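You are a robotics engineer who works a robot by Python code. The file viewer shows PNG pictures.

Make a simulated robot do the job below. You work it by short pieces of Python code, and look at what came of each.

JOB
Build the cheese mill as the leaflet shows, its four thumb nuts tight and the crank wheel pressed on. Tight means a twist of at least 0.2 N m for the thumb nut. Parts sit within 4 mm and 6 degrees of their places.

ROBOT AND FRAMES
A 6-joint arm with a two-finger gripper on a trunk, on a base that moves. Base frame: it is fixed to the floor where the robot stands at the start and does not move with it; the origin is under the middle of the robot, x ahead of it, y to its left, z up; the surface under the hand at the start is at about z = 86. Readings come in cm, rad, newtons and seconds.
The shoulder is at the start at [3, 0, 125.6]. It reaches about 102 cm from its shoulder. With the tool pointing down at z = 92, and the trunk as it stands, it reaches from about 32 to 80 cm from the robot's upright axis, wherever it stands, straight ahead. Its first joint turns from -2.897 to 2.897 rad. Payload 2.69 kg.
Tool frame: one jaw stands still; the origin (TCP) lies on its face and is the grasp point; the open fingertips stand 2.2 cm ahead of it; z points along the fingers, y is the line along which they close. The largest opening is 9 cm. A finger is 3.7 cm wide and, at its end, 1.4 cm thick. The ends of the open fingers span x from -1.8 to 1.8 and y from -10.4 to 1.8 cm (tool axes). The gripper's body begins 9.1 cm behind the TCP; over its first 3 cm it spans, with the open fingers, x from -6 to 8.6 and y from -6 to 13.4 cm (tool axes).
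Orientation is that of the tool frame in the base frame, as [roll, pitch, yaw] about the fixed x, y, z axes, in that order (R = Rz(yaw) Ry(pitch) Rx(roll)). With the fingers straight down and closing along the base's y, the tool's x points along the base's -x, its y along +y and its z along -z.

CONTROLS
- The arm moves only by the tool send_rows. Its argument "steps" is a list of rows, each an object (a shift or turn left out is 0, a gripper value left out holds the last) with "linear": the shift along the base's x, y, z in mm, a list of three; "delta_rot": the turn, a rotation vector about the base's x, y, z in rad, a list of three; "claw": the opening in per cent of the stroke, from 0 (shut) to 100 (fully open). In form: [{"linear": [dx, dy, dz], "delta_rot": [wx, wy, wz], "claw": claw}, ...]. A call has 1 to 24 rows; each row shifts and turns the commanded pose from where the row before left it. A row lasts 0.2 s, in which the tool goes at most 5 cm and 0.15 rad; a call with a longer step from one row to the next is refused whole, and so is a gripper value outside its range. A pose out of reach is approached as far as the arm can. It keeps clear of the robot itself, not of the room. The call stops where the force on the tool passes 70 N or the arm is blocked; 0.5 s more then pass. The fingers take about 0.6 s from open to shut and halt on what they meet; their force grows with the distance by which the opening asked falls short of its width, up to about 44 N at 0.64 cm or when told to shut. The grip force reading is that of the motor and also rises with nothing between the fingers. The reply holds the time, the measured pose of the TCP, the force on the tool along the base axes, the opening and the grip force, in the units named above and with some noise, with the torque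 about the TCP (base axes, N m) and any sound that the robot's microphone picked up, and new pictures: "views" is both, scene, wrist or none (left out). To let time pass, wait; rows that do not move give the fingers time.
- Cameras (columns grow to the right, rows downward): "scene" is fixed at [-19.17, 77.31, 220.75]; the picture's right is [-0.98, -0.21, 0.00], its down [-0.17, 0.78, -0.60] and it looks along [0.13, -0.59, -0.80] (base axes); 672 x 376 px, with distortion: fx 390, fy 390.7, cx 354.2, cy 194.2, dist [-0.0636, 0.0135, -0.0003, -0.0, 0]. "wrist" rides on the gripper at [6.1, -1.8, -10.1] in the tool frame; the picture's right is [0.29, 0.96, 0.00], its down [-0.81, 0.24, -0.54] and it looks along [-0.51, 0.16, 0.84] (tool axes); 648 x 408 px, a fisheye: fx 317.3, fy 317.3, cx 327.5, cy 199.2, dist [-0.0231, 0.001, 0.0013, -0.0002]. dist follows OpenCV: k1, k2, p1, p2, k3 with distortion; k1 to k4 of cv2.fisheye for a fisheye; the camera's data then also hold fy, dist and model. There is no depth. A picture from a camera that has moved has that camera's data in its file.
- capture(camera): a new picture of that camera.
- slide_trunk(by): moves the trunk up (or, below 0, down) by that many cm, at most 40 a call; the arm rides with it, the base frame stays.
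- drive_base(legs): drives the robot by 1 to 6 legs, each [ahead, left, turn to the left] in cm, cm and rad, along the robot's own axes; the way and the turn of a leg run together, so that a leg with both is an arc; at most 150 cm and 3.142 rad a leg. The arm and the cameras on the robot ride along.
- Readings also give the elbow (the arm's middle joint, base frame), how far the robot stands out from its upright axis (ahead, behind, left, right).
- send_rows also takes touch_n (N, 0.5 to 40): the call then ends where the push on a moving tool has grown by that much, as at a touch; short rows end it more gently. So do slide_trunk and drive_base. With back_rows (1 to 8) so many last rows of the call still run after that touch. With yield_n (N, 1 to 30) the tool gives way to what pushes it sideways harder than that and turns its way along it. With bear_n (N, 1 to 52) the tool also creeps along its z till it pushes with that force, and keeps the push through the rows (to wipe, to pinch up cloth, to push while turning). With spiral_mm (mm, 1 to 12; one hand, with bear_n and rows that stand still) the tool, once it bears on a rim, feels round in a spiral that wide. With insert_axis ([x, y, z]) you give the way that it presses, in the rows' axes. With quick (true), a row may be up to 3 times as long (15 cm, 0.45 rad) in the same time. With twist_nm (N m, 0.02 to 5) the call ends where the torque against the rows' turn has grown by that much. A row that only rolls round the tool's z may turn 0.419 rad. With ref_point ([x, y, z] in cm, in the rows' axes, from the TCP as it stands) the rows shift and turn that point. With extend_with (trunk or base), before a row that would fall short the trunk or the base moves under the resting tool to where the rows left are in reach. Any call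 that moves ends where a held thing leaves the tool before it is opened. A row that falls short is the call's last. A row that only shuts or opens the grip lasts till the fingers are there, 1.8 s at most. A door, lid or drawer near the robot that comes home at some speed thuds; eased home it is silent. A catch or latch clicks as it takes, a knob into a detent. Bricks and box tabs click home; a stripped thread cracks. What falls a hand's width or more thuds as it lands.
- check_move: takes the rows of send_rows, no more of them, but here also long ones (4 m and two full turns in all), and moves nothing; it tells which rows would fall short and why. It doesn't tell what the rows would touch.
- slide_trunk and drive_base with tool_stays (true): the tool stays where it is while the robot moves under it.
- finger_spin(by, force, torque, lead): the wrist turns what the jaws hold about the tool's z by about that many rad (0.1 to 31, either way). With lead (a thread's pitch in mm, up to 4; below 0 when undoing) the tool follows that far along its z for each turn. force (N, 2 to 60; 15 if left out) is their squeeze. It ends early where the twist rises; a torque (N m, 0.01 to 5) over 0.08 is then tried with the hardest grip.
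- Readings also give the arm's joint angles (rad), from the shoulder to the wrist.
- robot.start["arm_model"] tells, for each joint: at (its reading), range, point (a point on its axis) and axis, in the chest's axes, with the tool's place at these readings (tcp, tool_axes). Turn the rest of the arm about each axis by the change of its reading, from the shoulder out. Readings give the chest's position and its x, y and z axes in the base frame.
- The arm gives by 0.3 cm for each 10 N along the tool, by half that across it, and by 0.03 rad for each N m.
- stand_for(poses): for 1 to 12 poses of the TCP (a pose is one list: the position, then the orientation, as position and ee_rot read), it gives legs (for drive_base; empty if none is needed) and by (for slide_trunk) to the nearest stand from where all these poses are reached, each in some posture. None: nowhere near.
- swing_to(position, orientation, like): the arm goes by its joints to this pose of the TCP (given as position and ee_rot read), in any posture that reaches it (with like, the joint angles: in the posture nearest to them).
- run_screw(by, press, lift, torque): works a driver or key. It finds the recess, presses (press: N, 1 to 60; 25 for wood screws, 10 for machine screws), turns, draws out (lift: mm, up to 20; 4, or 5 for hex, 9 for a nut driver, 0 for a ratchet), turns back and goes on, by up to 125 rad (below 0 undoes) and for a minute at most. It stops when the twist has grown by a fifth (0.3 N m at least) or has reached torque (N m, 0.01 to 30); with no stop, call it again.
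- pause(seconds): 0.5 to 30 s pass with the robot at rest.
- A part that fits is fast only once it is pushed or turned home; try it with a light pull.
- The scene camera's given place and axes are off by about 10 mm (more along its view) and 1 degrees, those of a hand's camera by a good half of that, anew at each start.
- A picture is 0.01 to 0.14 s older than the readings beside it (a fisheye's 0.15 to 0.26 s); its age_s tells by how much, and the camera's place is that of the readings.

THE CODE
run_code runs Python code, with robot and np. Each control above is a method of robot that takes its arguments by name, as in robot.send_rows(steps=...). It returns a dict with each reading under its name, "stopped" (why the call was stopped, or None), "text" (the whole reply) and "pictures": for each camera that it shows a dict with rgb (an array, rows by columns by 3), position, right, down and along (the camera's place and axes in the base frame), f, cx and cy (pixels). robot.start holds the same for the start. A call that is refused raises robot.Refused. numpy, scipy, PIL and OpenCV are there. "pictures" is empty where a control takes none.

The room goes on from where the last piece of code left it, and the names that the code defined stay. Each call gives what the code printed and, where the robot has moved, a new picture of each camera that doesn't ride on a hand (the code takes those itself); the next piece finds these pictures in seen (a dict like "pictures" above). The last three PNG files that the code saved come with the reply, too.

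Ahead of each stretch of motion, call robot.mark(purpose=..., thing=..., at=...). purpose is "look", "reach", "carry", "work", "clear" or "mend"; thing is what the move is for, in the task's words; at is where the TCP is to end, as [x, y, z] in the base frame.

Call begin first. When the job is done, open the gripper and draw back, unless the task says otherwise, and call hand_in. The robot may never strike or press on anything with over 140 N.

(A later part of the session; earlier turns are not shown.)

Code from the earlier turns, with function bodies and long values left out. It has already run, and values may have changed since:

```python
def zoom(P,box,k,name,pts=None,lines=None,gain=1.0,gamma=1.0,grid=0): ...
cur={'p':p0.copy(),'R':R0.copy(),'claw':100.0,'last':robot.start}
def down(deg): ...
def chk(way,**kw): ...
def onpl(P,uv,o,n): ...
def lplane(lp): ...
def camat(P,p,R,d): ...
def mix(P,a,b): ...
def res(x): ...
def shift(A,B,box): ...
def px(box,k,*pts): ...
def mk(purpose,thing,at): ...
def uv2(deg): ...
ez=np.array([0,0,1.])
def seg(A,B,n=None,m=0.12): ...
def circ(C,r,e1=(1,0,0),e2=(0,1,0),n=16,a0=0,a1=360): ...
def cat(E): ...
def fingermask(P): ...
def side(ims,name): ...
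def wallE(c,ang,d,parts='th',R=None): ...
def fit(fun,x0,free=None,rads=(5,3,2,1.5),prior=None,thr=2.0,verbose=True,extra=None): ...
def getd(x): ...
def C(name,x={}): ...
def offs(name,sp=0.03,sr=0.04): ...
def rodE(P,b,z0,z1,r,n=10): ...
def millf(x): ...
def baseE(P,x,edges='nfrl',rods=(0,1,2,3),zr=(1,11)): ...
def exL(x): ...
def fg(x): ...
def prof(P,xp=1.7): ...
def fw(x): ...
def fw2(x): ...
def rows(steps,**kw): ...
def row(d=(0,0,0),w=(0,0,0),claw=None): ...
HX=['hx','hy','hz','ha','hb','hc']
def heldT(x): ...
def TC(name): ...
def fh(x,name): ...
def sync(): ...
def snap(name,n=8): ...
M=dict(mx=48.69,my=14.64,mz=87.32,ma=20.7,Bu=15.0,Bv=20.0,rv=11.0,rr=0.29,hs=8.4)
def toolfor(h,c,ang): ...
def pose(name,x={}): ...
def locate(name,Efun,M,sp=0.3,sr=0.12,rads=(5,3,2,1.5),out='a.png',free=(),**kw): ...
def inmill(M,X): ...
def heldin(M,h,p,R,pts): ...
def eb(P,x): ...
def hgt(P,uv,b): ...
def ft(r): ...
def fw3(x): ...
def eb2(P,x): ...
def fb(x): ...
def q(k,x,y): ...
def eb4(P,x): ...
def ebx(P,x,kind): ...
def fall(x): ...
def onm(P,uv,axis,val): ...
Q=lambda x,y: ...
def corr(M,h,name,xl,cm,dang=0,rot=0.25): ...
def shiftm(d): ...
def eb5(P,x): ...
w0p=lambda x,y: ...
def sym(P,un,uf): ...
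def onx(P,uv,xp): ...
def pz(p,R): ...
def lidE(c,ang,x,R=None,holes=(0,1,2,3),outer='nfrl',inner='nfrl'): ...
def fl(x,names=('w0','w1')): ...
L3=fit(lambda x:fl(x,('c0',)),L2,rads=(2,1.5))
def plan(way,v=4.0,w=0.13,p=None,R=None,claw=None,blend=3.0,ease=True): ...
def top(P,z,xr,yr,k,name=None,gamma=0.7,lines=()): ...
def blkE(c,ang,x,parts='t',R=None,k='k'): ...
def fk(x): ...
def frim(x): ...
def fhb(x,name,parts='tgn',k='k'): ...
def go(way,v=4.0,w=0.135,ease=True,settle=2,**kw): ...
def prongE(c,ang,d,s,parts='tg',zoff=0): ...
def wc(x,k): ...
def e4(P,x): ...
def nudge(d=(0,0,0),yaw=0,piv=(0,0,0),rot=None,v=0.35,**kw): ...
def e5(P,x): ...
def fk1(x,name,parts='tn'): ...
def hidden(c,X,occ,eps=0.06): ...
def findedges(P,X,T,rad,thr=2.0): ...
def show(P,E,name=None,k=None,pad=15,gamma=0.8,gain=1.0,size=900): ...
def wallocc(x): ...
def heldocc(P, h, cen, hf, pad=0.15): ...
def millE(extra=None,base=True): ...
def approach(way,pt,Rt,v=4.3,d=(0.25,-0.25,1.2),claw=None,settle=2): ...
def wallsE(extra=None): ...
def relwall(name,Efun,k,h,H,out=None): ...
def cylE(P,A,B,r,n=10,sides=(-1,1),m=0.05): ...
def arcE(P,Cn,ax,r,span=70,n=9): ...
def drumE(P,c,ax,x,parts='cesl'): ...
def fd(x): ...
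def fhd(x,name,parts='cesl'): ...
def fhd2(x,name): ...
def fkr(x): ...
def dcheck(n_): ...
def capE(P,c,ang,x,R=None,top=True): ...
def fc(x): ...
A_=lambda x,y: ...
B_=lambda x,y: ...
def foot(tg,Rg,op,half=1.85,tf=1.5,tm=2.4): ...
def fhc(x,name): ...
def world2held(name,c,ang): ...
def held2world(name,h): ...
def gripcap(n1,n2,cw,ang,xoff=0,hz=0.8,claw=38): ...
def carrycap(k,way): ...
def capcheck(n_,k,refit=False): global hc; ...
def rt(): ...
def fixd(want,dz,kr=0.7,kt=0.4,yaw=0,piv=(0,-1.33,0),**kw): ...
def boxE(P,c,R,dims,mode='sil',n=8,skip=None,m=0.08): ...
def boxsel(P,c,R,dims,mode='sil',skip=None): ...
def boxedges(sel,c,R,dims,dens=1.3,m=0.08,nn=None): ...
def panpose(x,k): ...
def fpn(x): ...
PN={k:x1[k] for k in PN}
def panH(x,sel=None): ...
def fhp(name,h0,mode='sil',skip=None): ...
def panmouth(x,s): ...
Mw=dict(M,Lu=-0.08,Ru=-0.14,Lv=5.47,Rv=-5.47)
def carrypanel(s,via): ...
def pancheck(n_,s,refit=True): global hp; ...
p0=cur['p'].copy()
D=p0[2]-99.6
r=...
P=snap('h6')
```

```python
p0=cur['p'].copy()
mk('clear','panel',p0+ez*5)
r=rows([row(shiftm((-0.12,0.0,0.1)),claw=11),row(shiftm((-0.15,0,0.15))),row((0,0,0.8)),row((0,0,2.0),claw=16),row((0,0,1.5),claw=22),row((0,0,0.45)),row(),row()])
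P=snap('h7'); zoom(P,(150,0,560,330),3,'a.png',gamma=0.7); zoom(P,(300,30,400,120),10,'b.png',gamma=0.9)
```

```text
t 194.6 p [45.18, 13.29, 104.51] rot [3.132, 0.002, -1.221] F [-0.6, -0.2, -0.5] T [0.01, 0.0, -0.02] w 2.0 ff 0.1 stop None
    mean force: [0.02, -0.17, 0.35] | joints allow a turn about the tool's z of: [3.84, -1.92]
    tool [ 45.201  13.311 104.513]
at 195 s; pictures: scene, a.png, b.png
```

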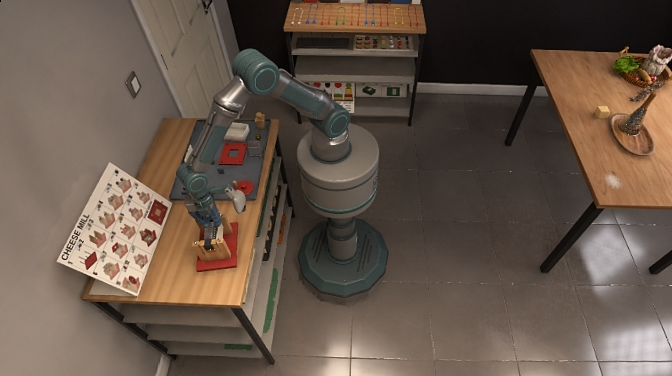

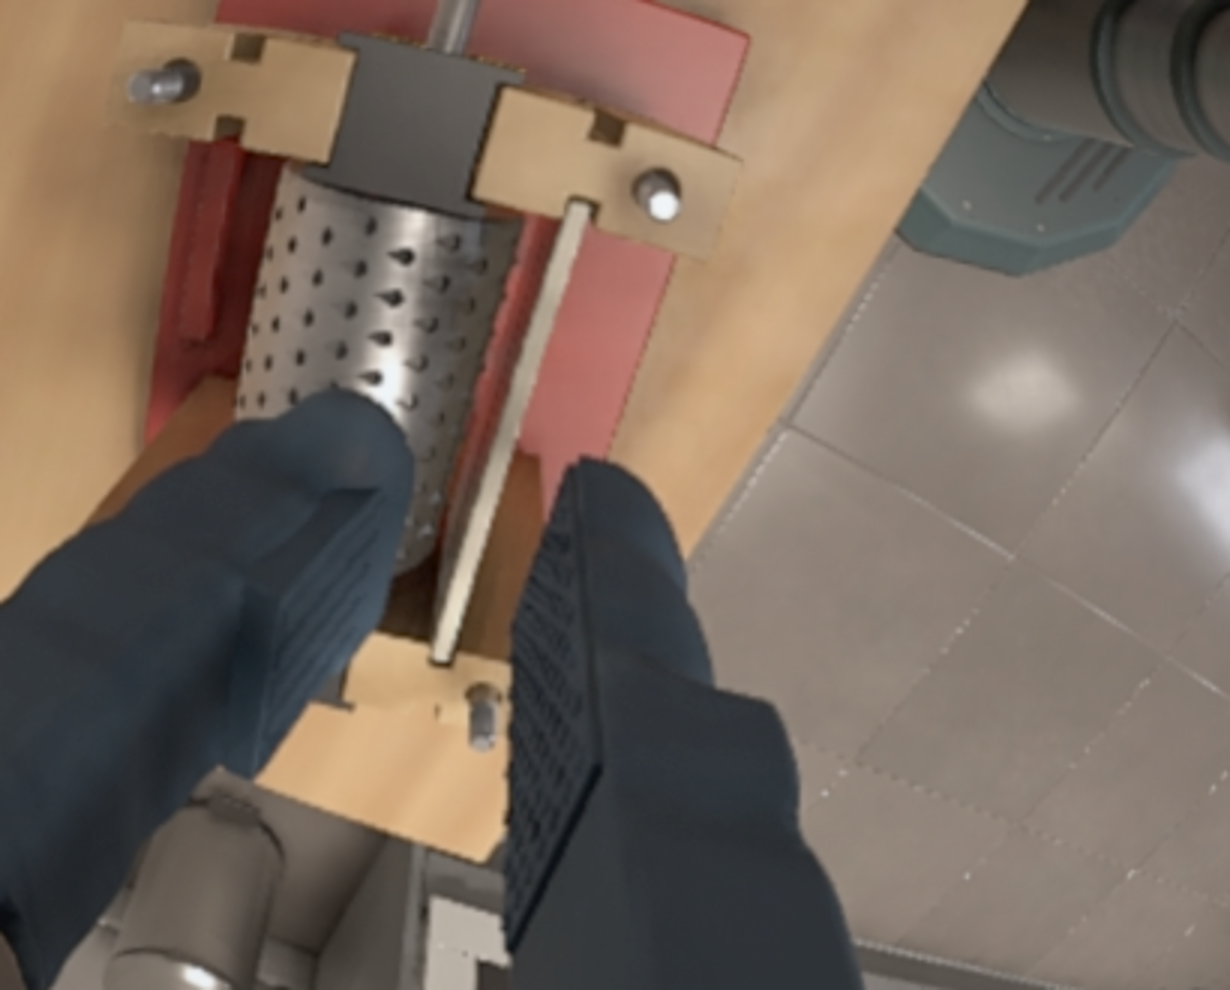

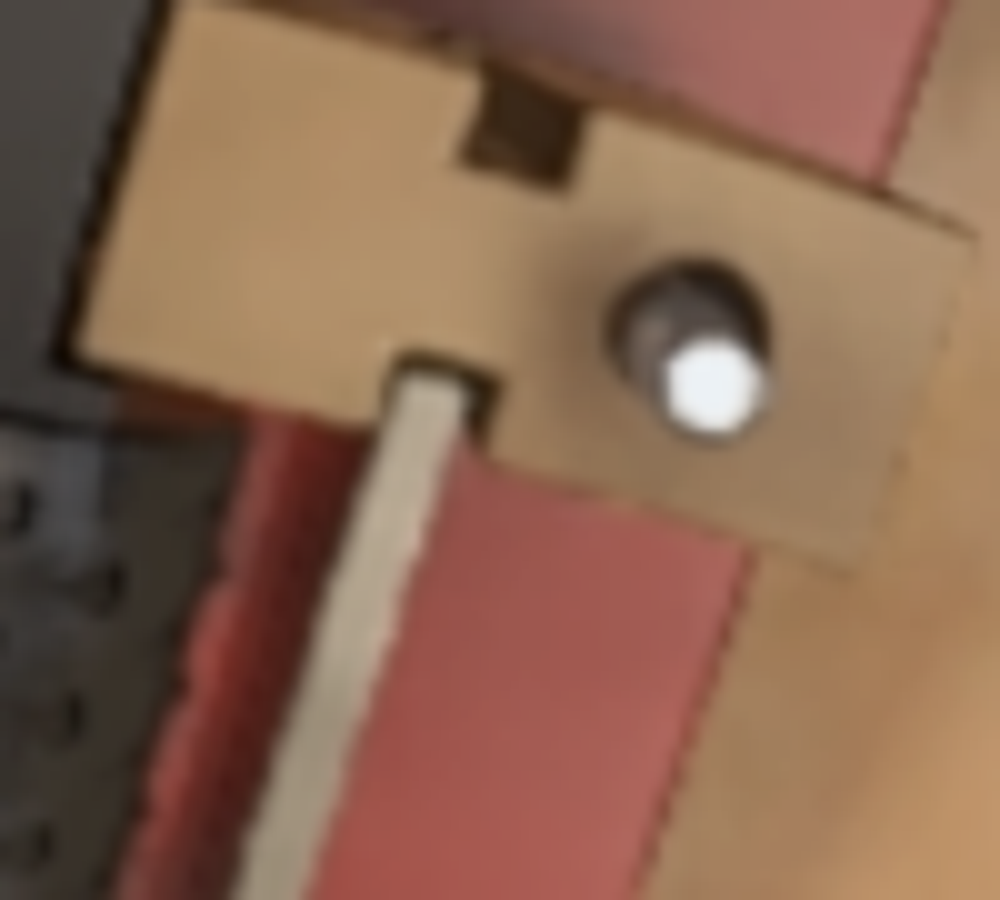

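```python
ang=102.17; uc,vc=uv2(ang); pc=np.array([PN['2x'],PN['2y'],PN['pz']])+[-0.0,-0.08,0]
tg=pc+vc*(0.185+0.55)-ez*0.65
way=[(cur['p']+[4,-5,1.0],None,22),(tg+[-3,4,8],down(ang),22),(tg+[0,0,5],down(ang),22),(tg+[0,0,3.6],down(ang))]
chk(way+[(tg,None)])
mk('reach','panel',tg)
go(way,settle=2)
P=snap('i1'); h=world2held('i1',pc,ang); print(h)
f=fhp('i1',h); h=fit(f,h,['hx','hy','hz','hc'],rads=(4,3,2,1.5),prior={'hz':(h['hz'],0.08)})
side([show(*f(h)[0],size=800),zoom(P,(0,0,648,408),2,None,gamma=0.7)],'a.png')
```

```text
every row is in reach
t 199.0 p [78.94, -24.61, 95.77] rot [3.14, 0.001, -1.36] F [-0.5, 1.0, -0.9] T [0.01, 0.03, -0.06] w 2.0 ff 0.1 stop None
    mean force: [-0.1, 0.07, 0.03] | joints allow a turn about the tool's z of: [4.712, -1.222]
    tool [ 78.988 -24.605  95.738] err [ 0.16  0.02 -0.19] [ 0.05  0.06 -0.02] q [-0.096, 0.922, 0.0, 1.375, 0.002, 0.84, -1.686]
{'hx': -0.009521969709177505, 'hy': -0.573534936452807, 'hz': 2.7599888663740995, 'ha': 0.04986022315746157, 'hb': 0.057738997836090176, 'hc': -0.022323803738325883}
hx=-0.014(0.02) hy=-0.605(0.01) hz=2.733(0.04) hc=0.071(0.07) | n [68] med 0.21
at 199 s; pictures: scene, a.png
```

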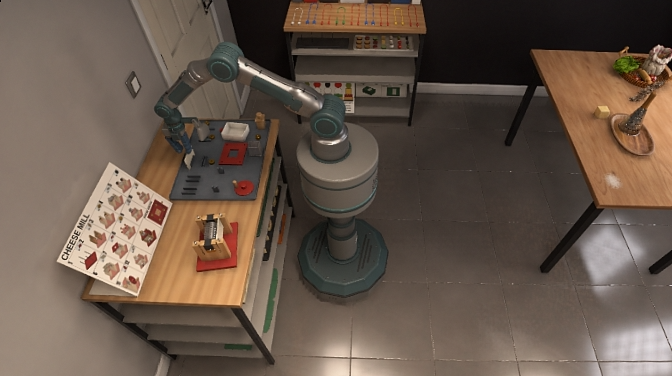

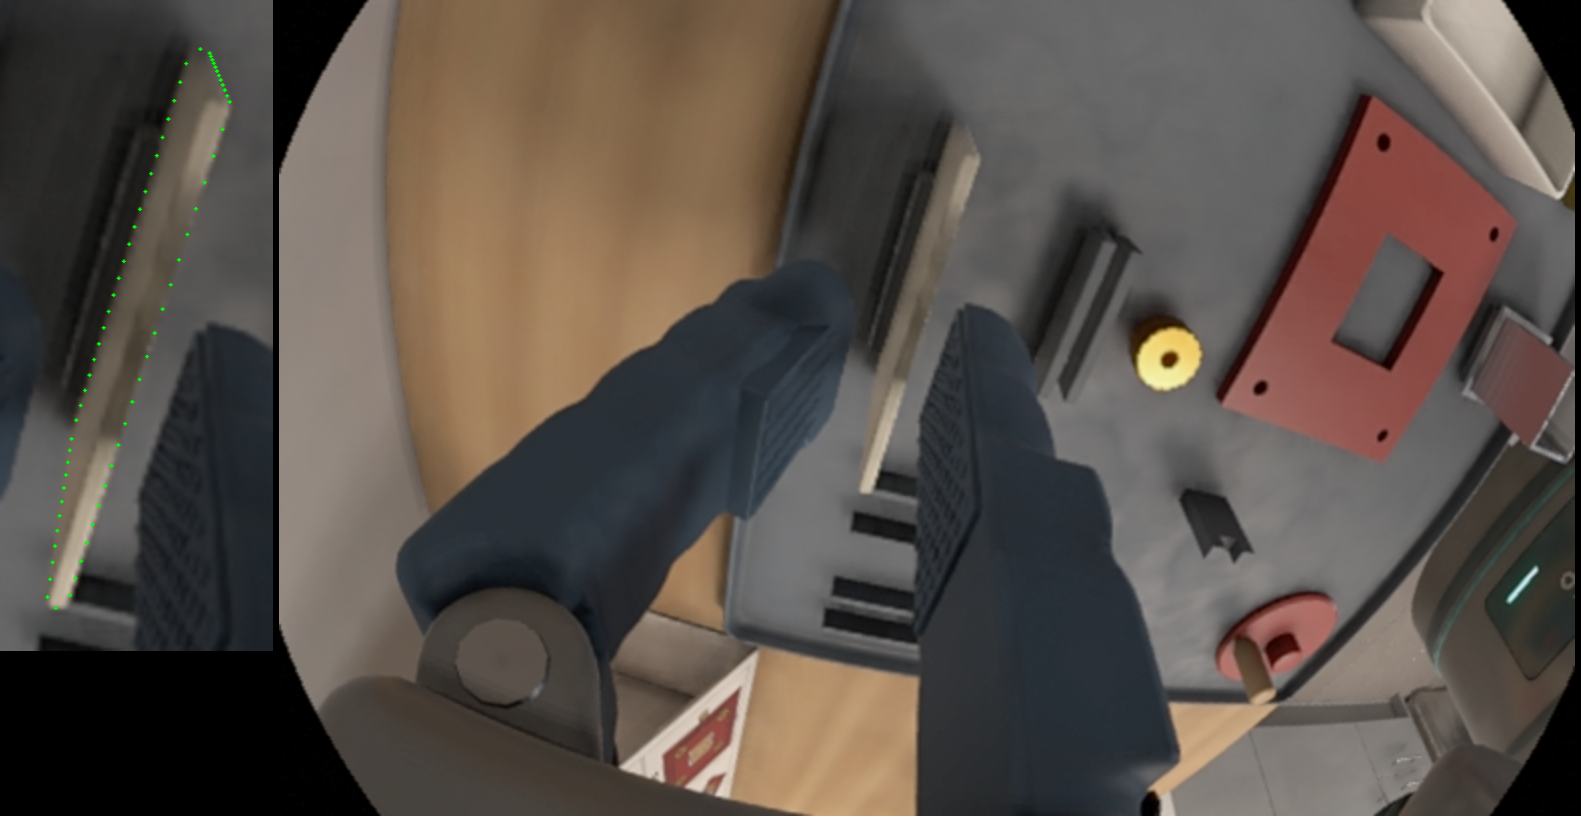

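```python
gap=-h['hy']-0.18; print(gap); assert 0.2<gap<0.65
dz=h['hz']+0.55
r=rows([row(-ez*dz*0.3-vc*0.13+uc*(-h['hx'])),row(-ez*dz*0.4-vc*0.13,claw=18),row(-ez*dz*0.25,claw=15),row(-ez*dz*0.05-vc*(gap-0.2)),row(),row(claw=0),row()])
P=snap('i2'); h=dict(h,hx=0,hy=-0.16,hz=-0.6); f=fhp('i2',h)
hp=fit(f,h,HX,rads=(3,2,1.5),prior={'hz':(-0.6,0.08),'ha':(0,0.5),'hb':(0,0.5),'hy':(-0.16,0.03)})
side([show(*f(hp)[0],size=800),zoom(P,(200,30,460,330),3,None,gamma=0.7)],'a.png')
```

```text
0.42491225664794335
t 200.9 p [79.22, -24.63, 92.54] rot [3.14, 0.001, -1.36] F [-0.2, -0.5, -0.7] T [-0.01, -0.02, 0.03] w 0.44 ff 41.5 stop None
    mean force: [0.06, 0.24, 0.08] | joints allow a turn about the tool's z of: [4.712, -1.222]
    tool [ 79.21  -24.597  92.477]
hx=-0.010(0.02) hy=-0.145(0.01) hz=-0.537(0.04) ha=0.161(0.09) hb=-0.168(0.26) hc=-0.015(0.08) | n [50] med 0.19
at 201 s; pictures: scene, a.png
```

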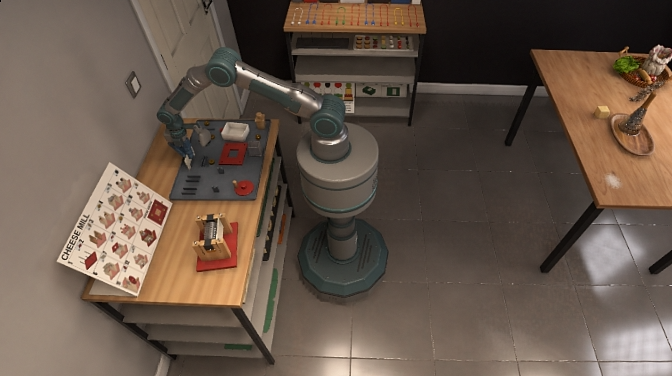

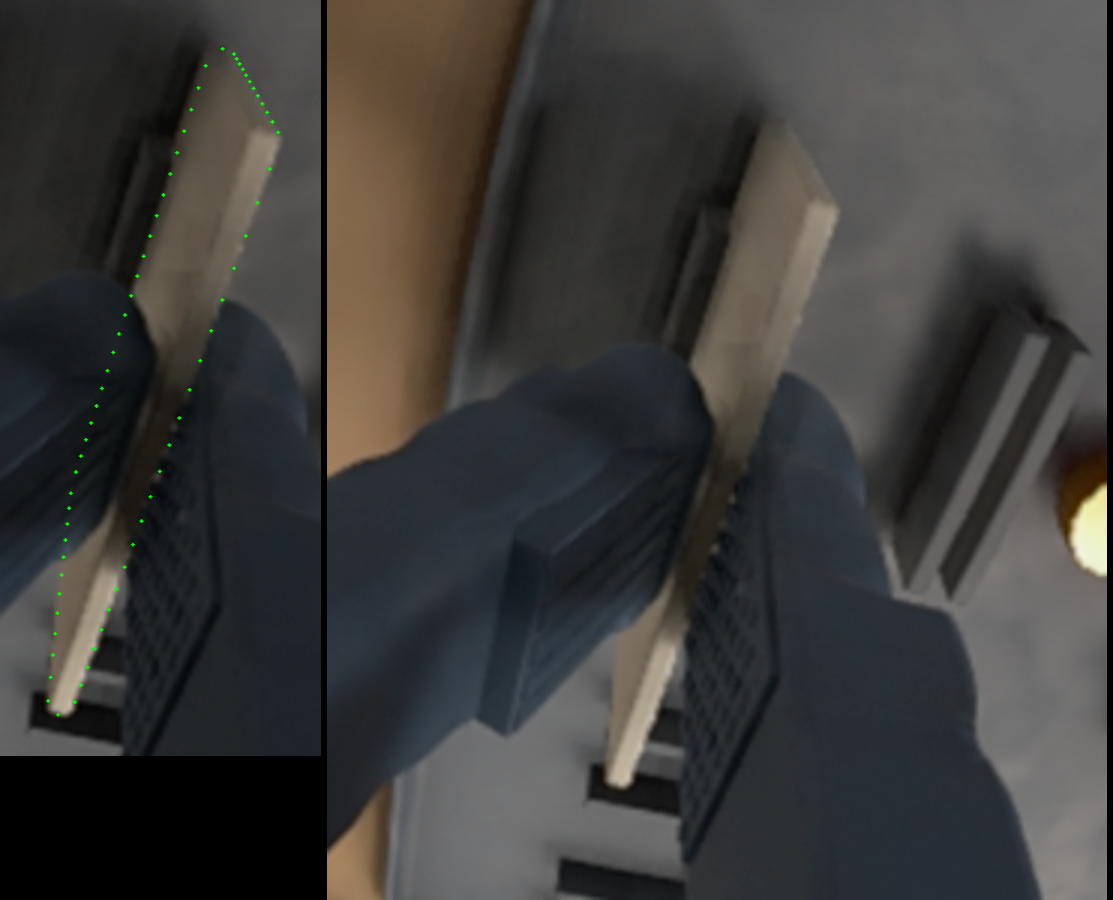

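```python
p=cur['p']
Mw.update(Lu=-0.07,Ru=-0.12)
carrypanel(1,[(p+[0,0,3.0],None),(p+[-4,2,9.5],None)])
xl=pancheck('i3',1)
```

```text
t 206.2 p [51.53, 15.55, 105.83] rot [3.141, 0.003, -1.217] F [-0.4, 0.3, 0.0] T [-0.01, 0.01, 0.01] w 0.44 ff 40.8 stop None
    mean force: [-0.04, -0.07, -0.61] | joints allow a turn about the tool's z of: [4.014, -1.92]
    tool [ 51.524  15.578 105.792] err [0.11 0.06 0.  ] [0.14 0.06 0.07] q [-0.883, 0.66, 0.0, 1.585, 0.003, 0.894, -1.042]
hx=0.003(0.01) hy=-0.145(0.01) hz=-0.539(0.03) ha=0.978(0.08) hb=0.105(0.21) hc=-0.040(0.07) | n [50] med 0.15
i3_x=-0.044(0.01) i3_y=0.025(0.01) i3_z=0.027(0.02) i3_a=-0.012(0.09) i3_b=0.049(0.09) i3_c=-0.067(0.05) | n [117] med 0.13
right end [0.205 0.218 0.725] left end [ 0.194 -0.123  0.734]
angles (mill) [ 0.048 -0.916 -0.23 ] yaw wanted -0.2618618856437614
at 206 s; pictures: scene, a.png, b.png
```

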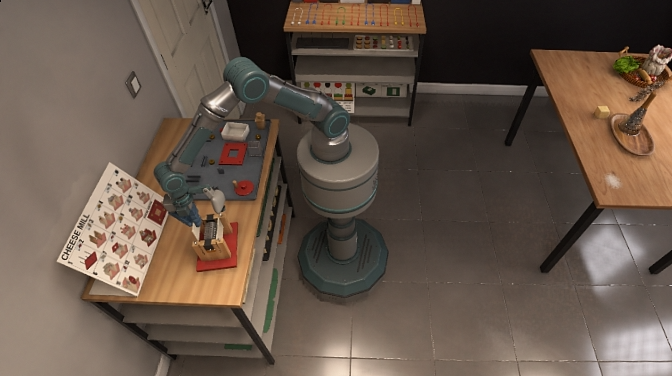

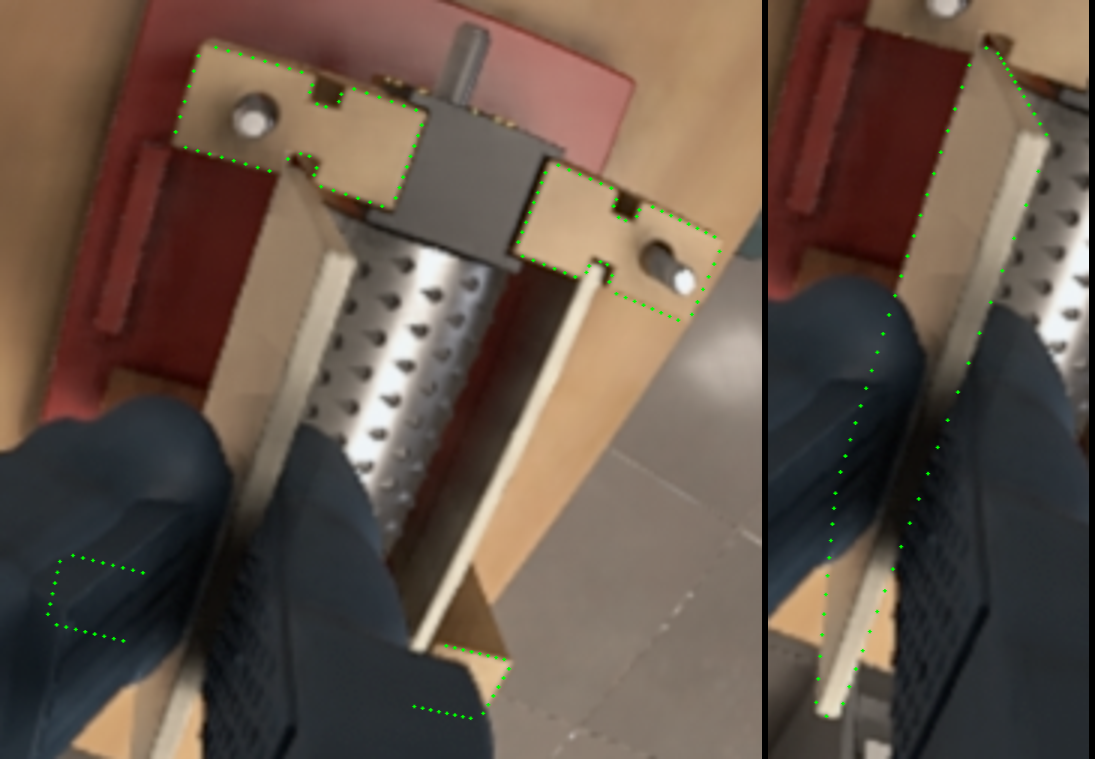

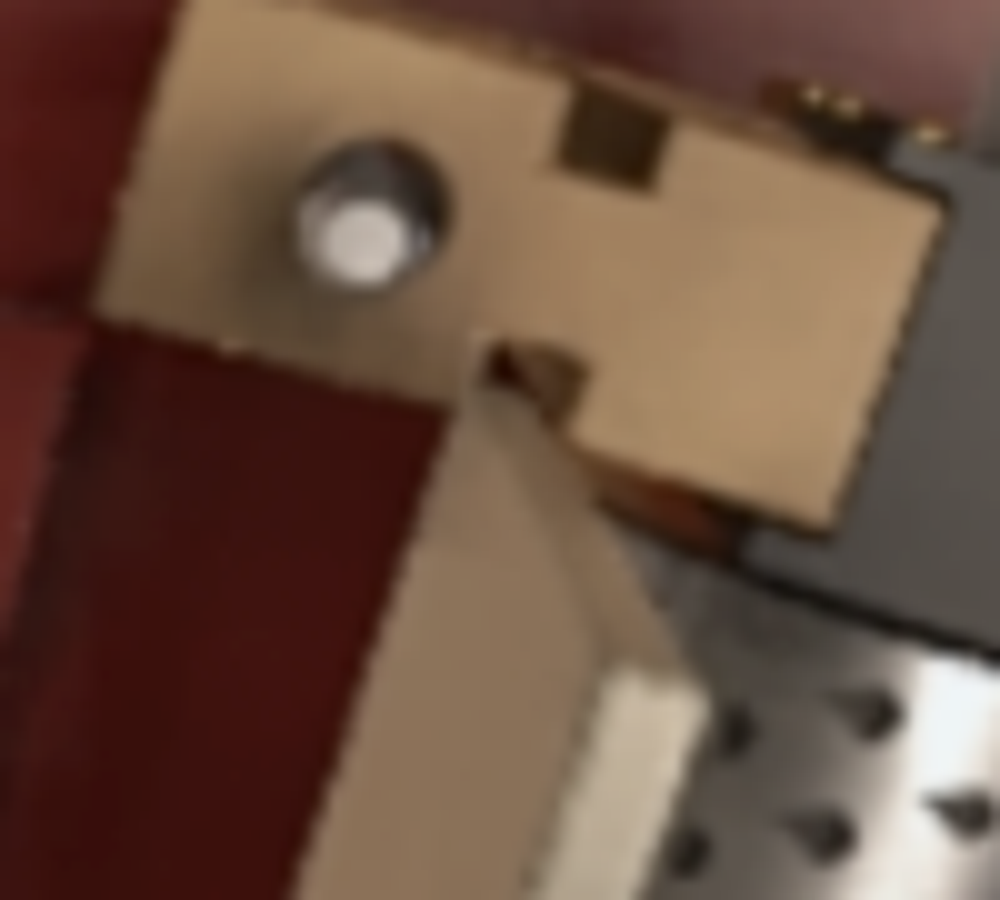

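```python
nudge((-0.07,-0.03,-0.35),rot=(0,0.7,0),piv=(0,-0.25,5.9))
xl=pancheck('i4',1,refit=False)
```

```text
t 206.8 p [51.44, 15.47, 105.64] rot [3.132, 0.003, -1.218] F [-0.5, 0.1, 0.2] T [-0.02, 0.02, 0.03] w 0.44 ff 41.3 stop None
    mean force: [0.46, -0.03, -1.07] | joints allow a turn about the tool's z of: [4.014, -1.92]
    tool [ 51.487  15.506 105.612] err [-0.05 -0.04  0.17] [ 0.08 -0.07 -0.06] q [-0.881, 0.667, 0.0, 1.581, 0.01, 0.899, -1.047]
i4_x=0.031(0.01) i4_y=-0.011(0.01) i4_z=-0.010(0.02) i4_a=0.003(0.09) i4_b=0.042(0.09) i4_c=-0.095(0.05) | n [116] med 0.14
right end [0.135 0.11  0.503] left end [ 0.139 -0.231  0.521]
angles (mill) [ 0.104 -0.325 -0.319] yaw wanted -0.2618618856437614
at 207 s; pictures: scene, a.png, b.png
```

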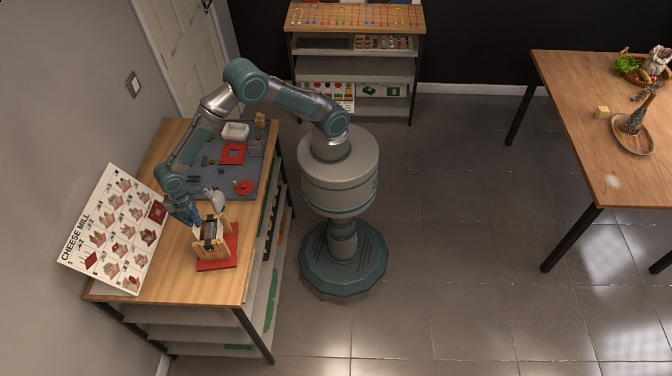

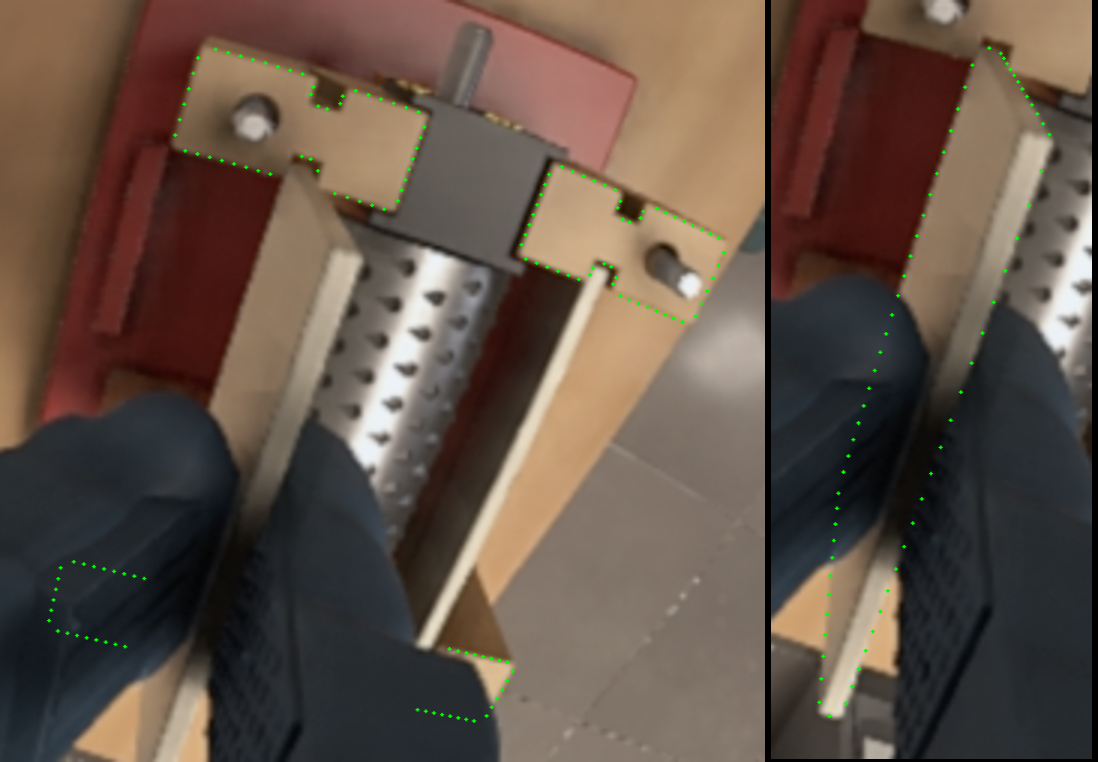

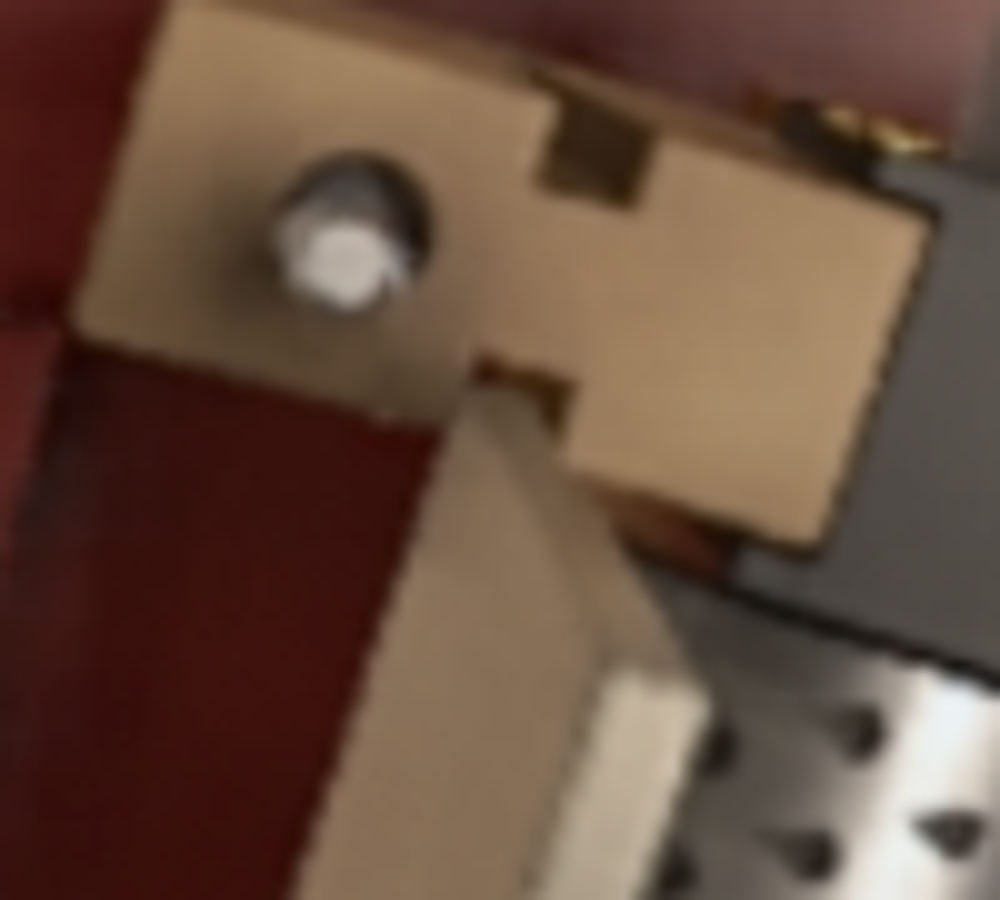

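```python
p0=cur['p'].copy(); D=p0[2]-100.3
r=rows([row(shiftm((-0.10,0.05,-0.08))),row((0,0,-0.17))]+[row((0,0,-(D-0.25)/11))]*11,touch_n=3.5)
ft(r); print('went',inmill(M,cur['p'])-inmill(M,p0))
P=snap('i5'); zoom(P,(150,0,560,330),3,'a.png',gamma=0.7); zoom(P,(300,30,400,120),10,'b.png',gamma=0.9)
```

```text
t 209.8 p [51.35, 15.61, 100.16] rot [3.132, 0.003, -1.218] F [0.4, -0.7, 0.4] T [-0.03, 0.01, -0.01] w 0.44 ff 41.5 stop None
    joints allow a turn about the tool's z of: [4.014, -1.92]
    tool [ 51.387  15.633 100.243]
    mill F [ 0.13  -0.796  0.4  ] T [-0.025  0.02  -0.01 ]
went [-0.05   0.153 -5.369]
at 210 s; pictures: scene, a.png, b.png
```

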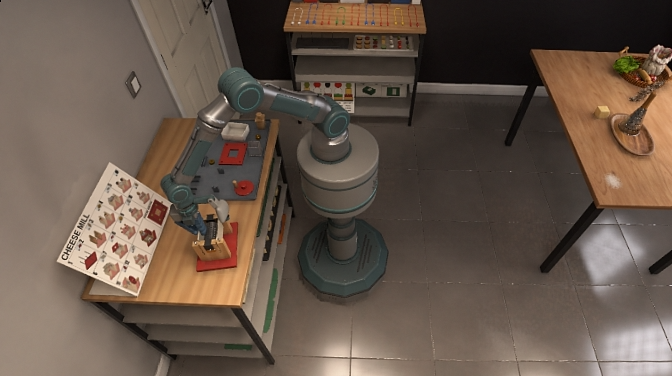

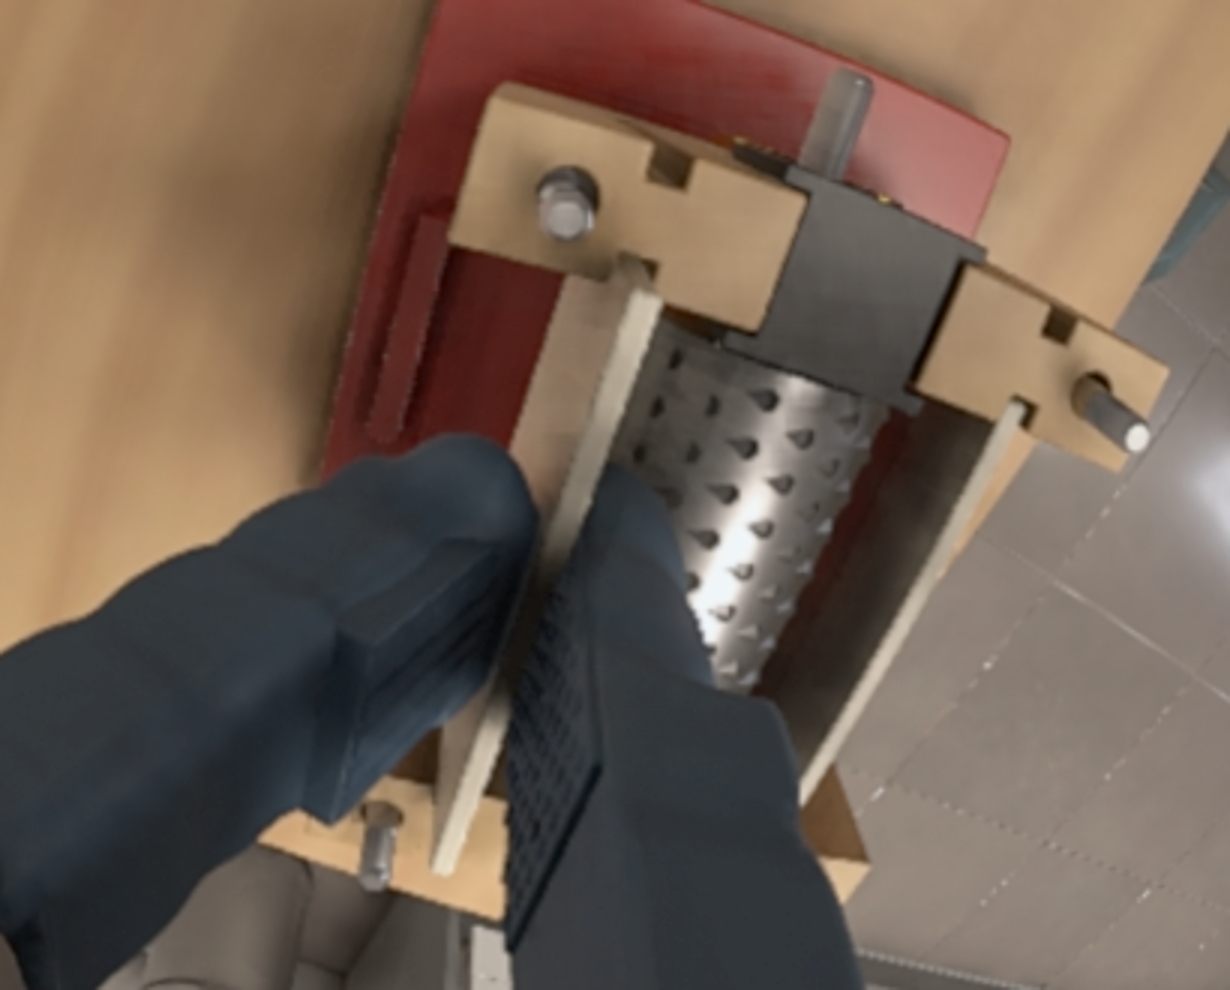

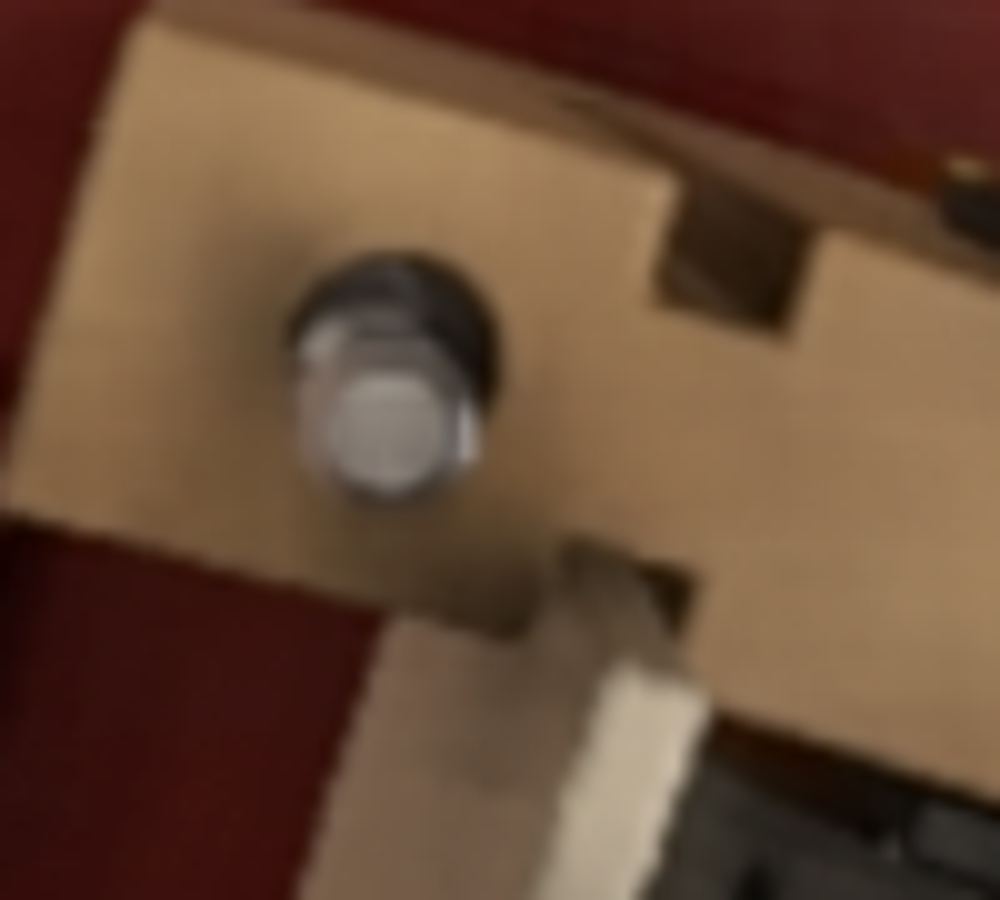

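```python
p0=cur['p'].copy()
mk('clear','panel',p0+ez*4.6)
r=rows([row(shiftm((-0.08,0.0,0.12)),claw=13),row(shiftm((-0.1,0,0.15))),row((0,0,0.8),claw=20),row((0,0,1.8),claw=35),row((0,0,1.3),claw=50),row((0,0,0.4)),row(),row()])
P=snap('i6'); zoom(P,(150,0,560,330),3,'a.png',gamma=0.7)
side([zoom(C('h1'),(395,0,600,225),4,None,gamma=0.8),zoom(C('i1'),(460,35,630,240),4,None,gamma=0.8)],'b.png')
```

```text
t 211.5 p [51.37, 15.53, 104.88] rot [3.128, 0.002, -1.218] F [-0.2, -0.1, -1.3] T [0.01, -0.01, -0.01] w 4.52 ff 0.0 stop None
    mean force: [-0.12, -0.32, 0.28] | joints allow a turn about the tool's z of: [4.014, -1.92]
    tool [ 51.351  15.54  104.792]
at 212 s; pictures: scene, a.png, b.png
```

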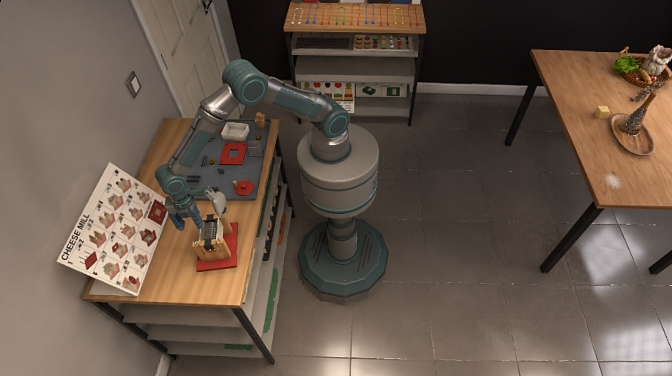

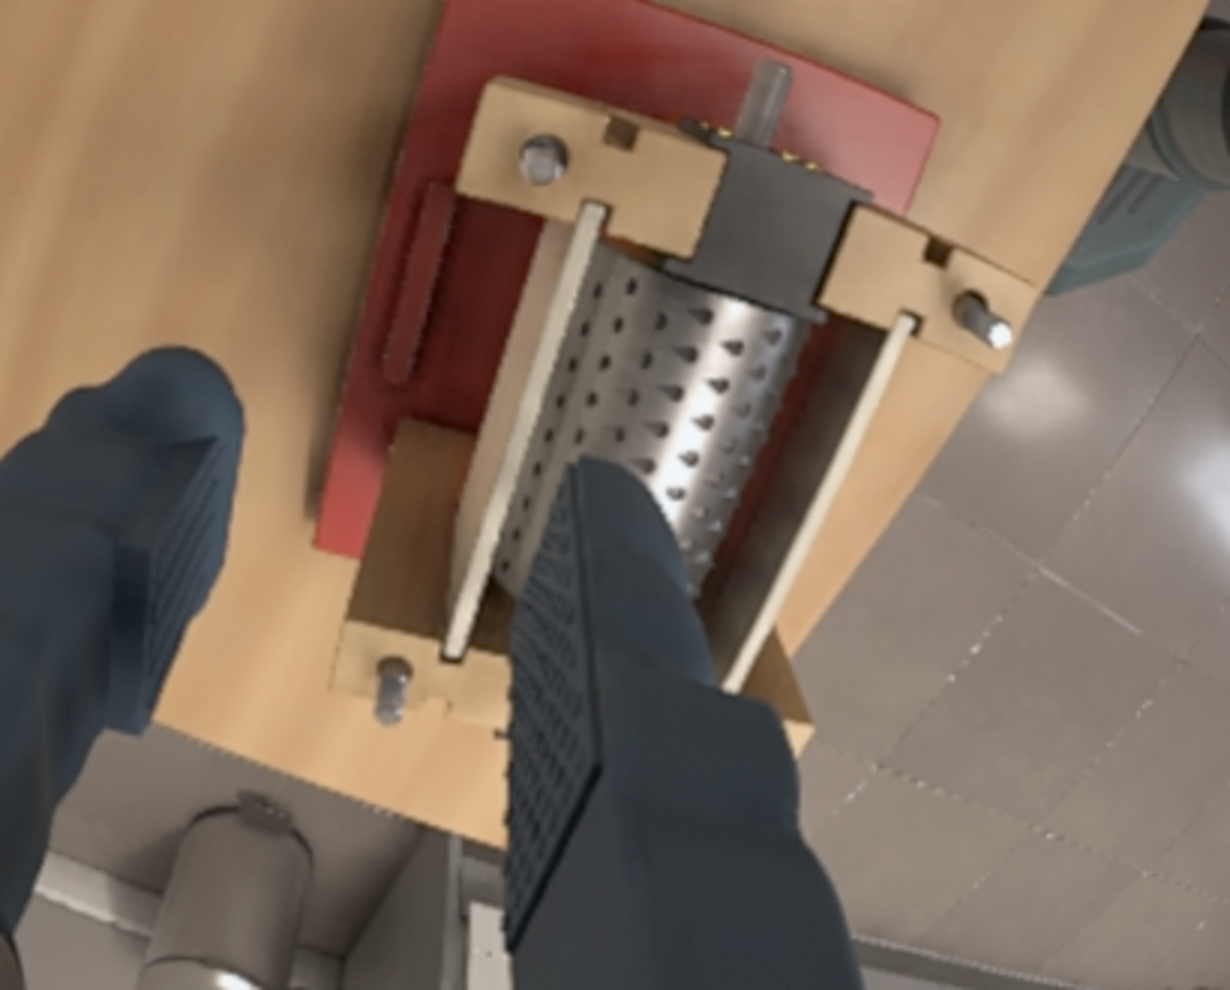

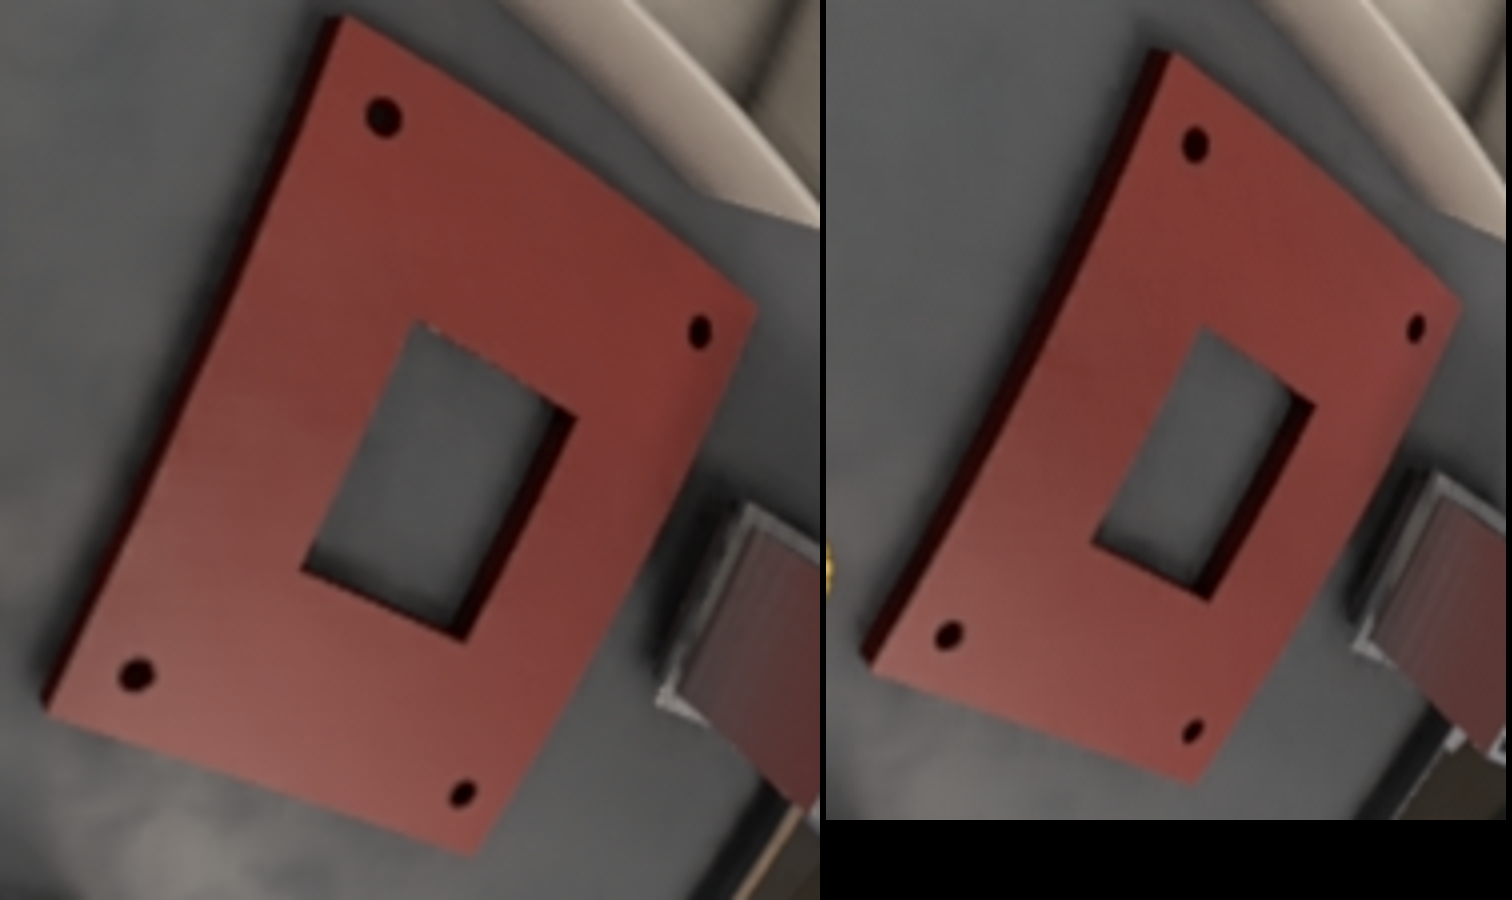

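```python
def flid(x):
    out=[]
    for n in ('h1','i1','h2','i2'):
        P=C(n,x); c=np.array([x['lx'],x['ly'],x['lz']]); u,v=uv2(x['la'])
        E=lidE(c,x['la'],x)
        b=c-ez*x['lt']; E.append(seg(b+u*x['Lu']/2-v*6,b+u*x['Lu']/2+v*6,14)); E.append(seg(b-u*x['Hu']/2-v*2,b-u*x['Hu']/2+v*2,8))
        out.append((P,E))
    return out
pr={}
for n in ('h1','i1','h2','i2'): pr.update(offs(n,0.05,0.06))
x0=dict(L3,lt=0.7,**{k:0 for k in pr})
x1=fit(flid,x0,['lx','ly','lz','la'],rads=(2,1.5))
x1=fit(flid,x1,rads=(2,1.5,1.2),prior=pr,verbose=False); print({k:round(x1[k],3) for k in list(L3)+['lt']})
o=flid(x1); side([show(*o[0],size=900),show(*o[1],size=900)],'a.png')
side([zoom(C('i1'),(420,150,470,205),10,None),zoom(C('h1'),(345,125,395,180),10,None),zoom(C('d1'),(475,255,525,310),10,None)],'b.png')
```

```text
lx=62.404(0.01) ly=-33.064(0.00) lz=87.039(0.01) la=11.139(0.04) | n [160, 166, 160, 137] med 0.35
{'lx': 62.312, 'ly': -33.065, 'lz': 86.993, 'la': 11.12, 'Lu': 11.014, 'Lv': 13.595, 'Hu': 4.299, 'Hv': 5.107, 'lr': 0.339, 'lt': 0.79}
at 212 s; pictures: a.png, b.png
```

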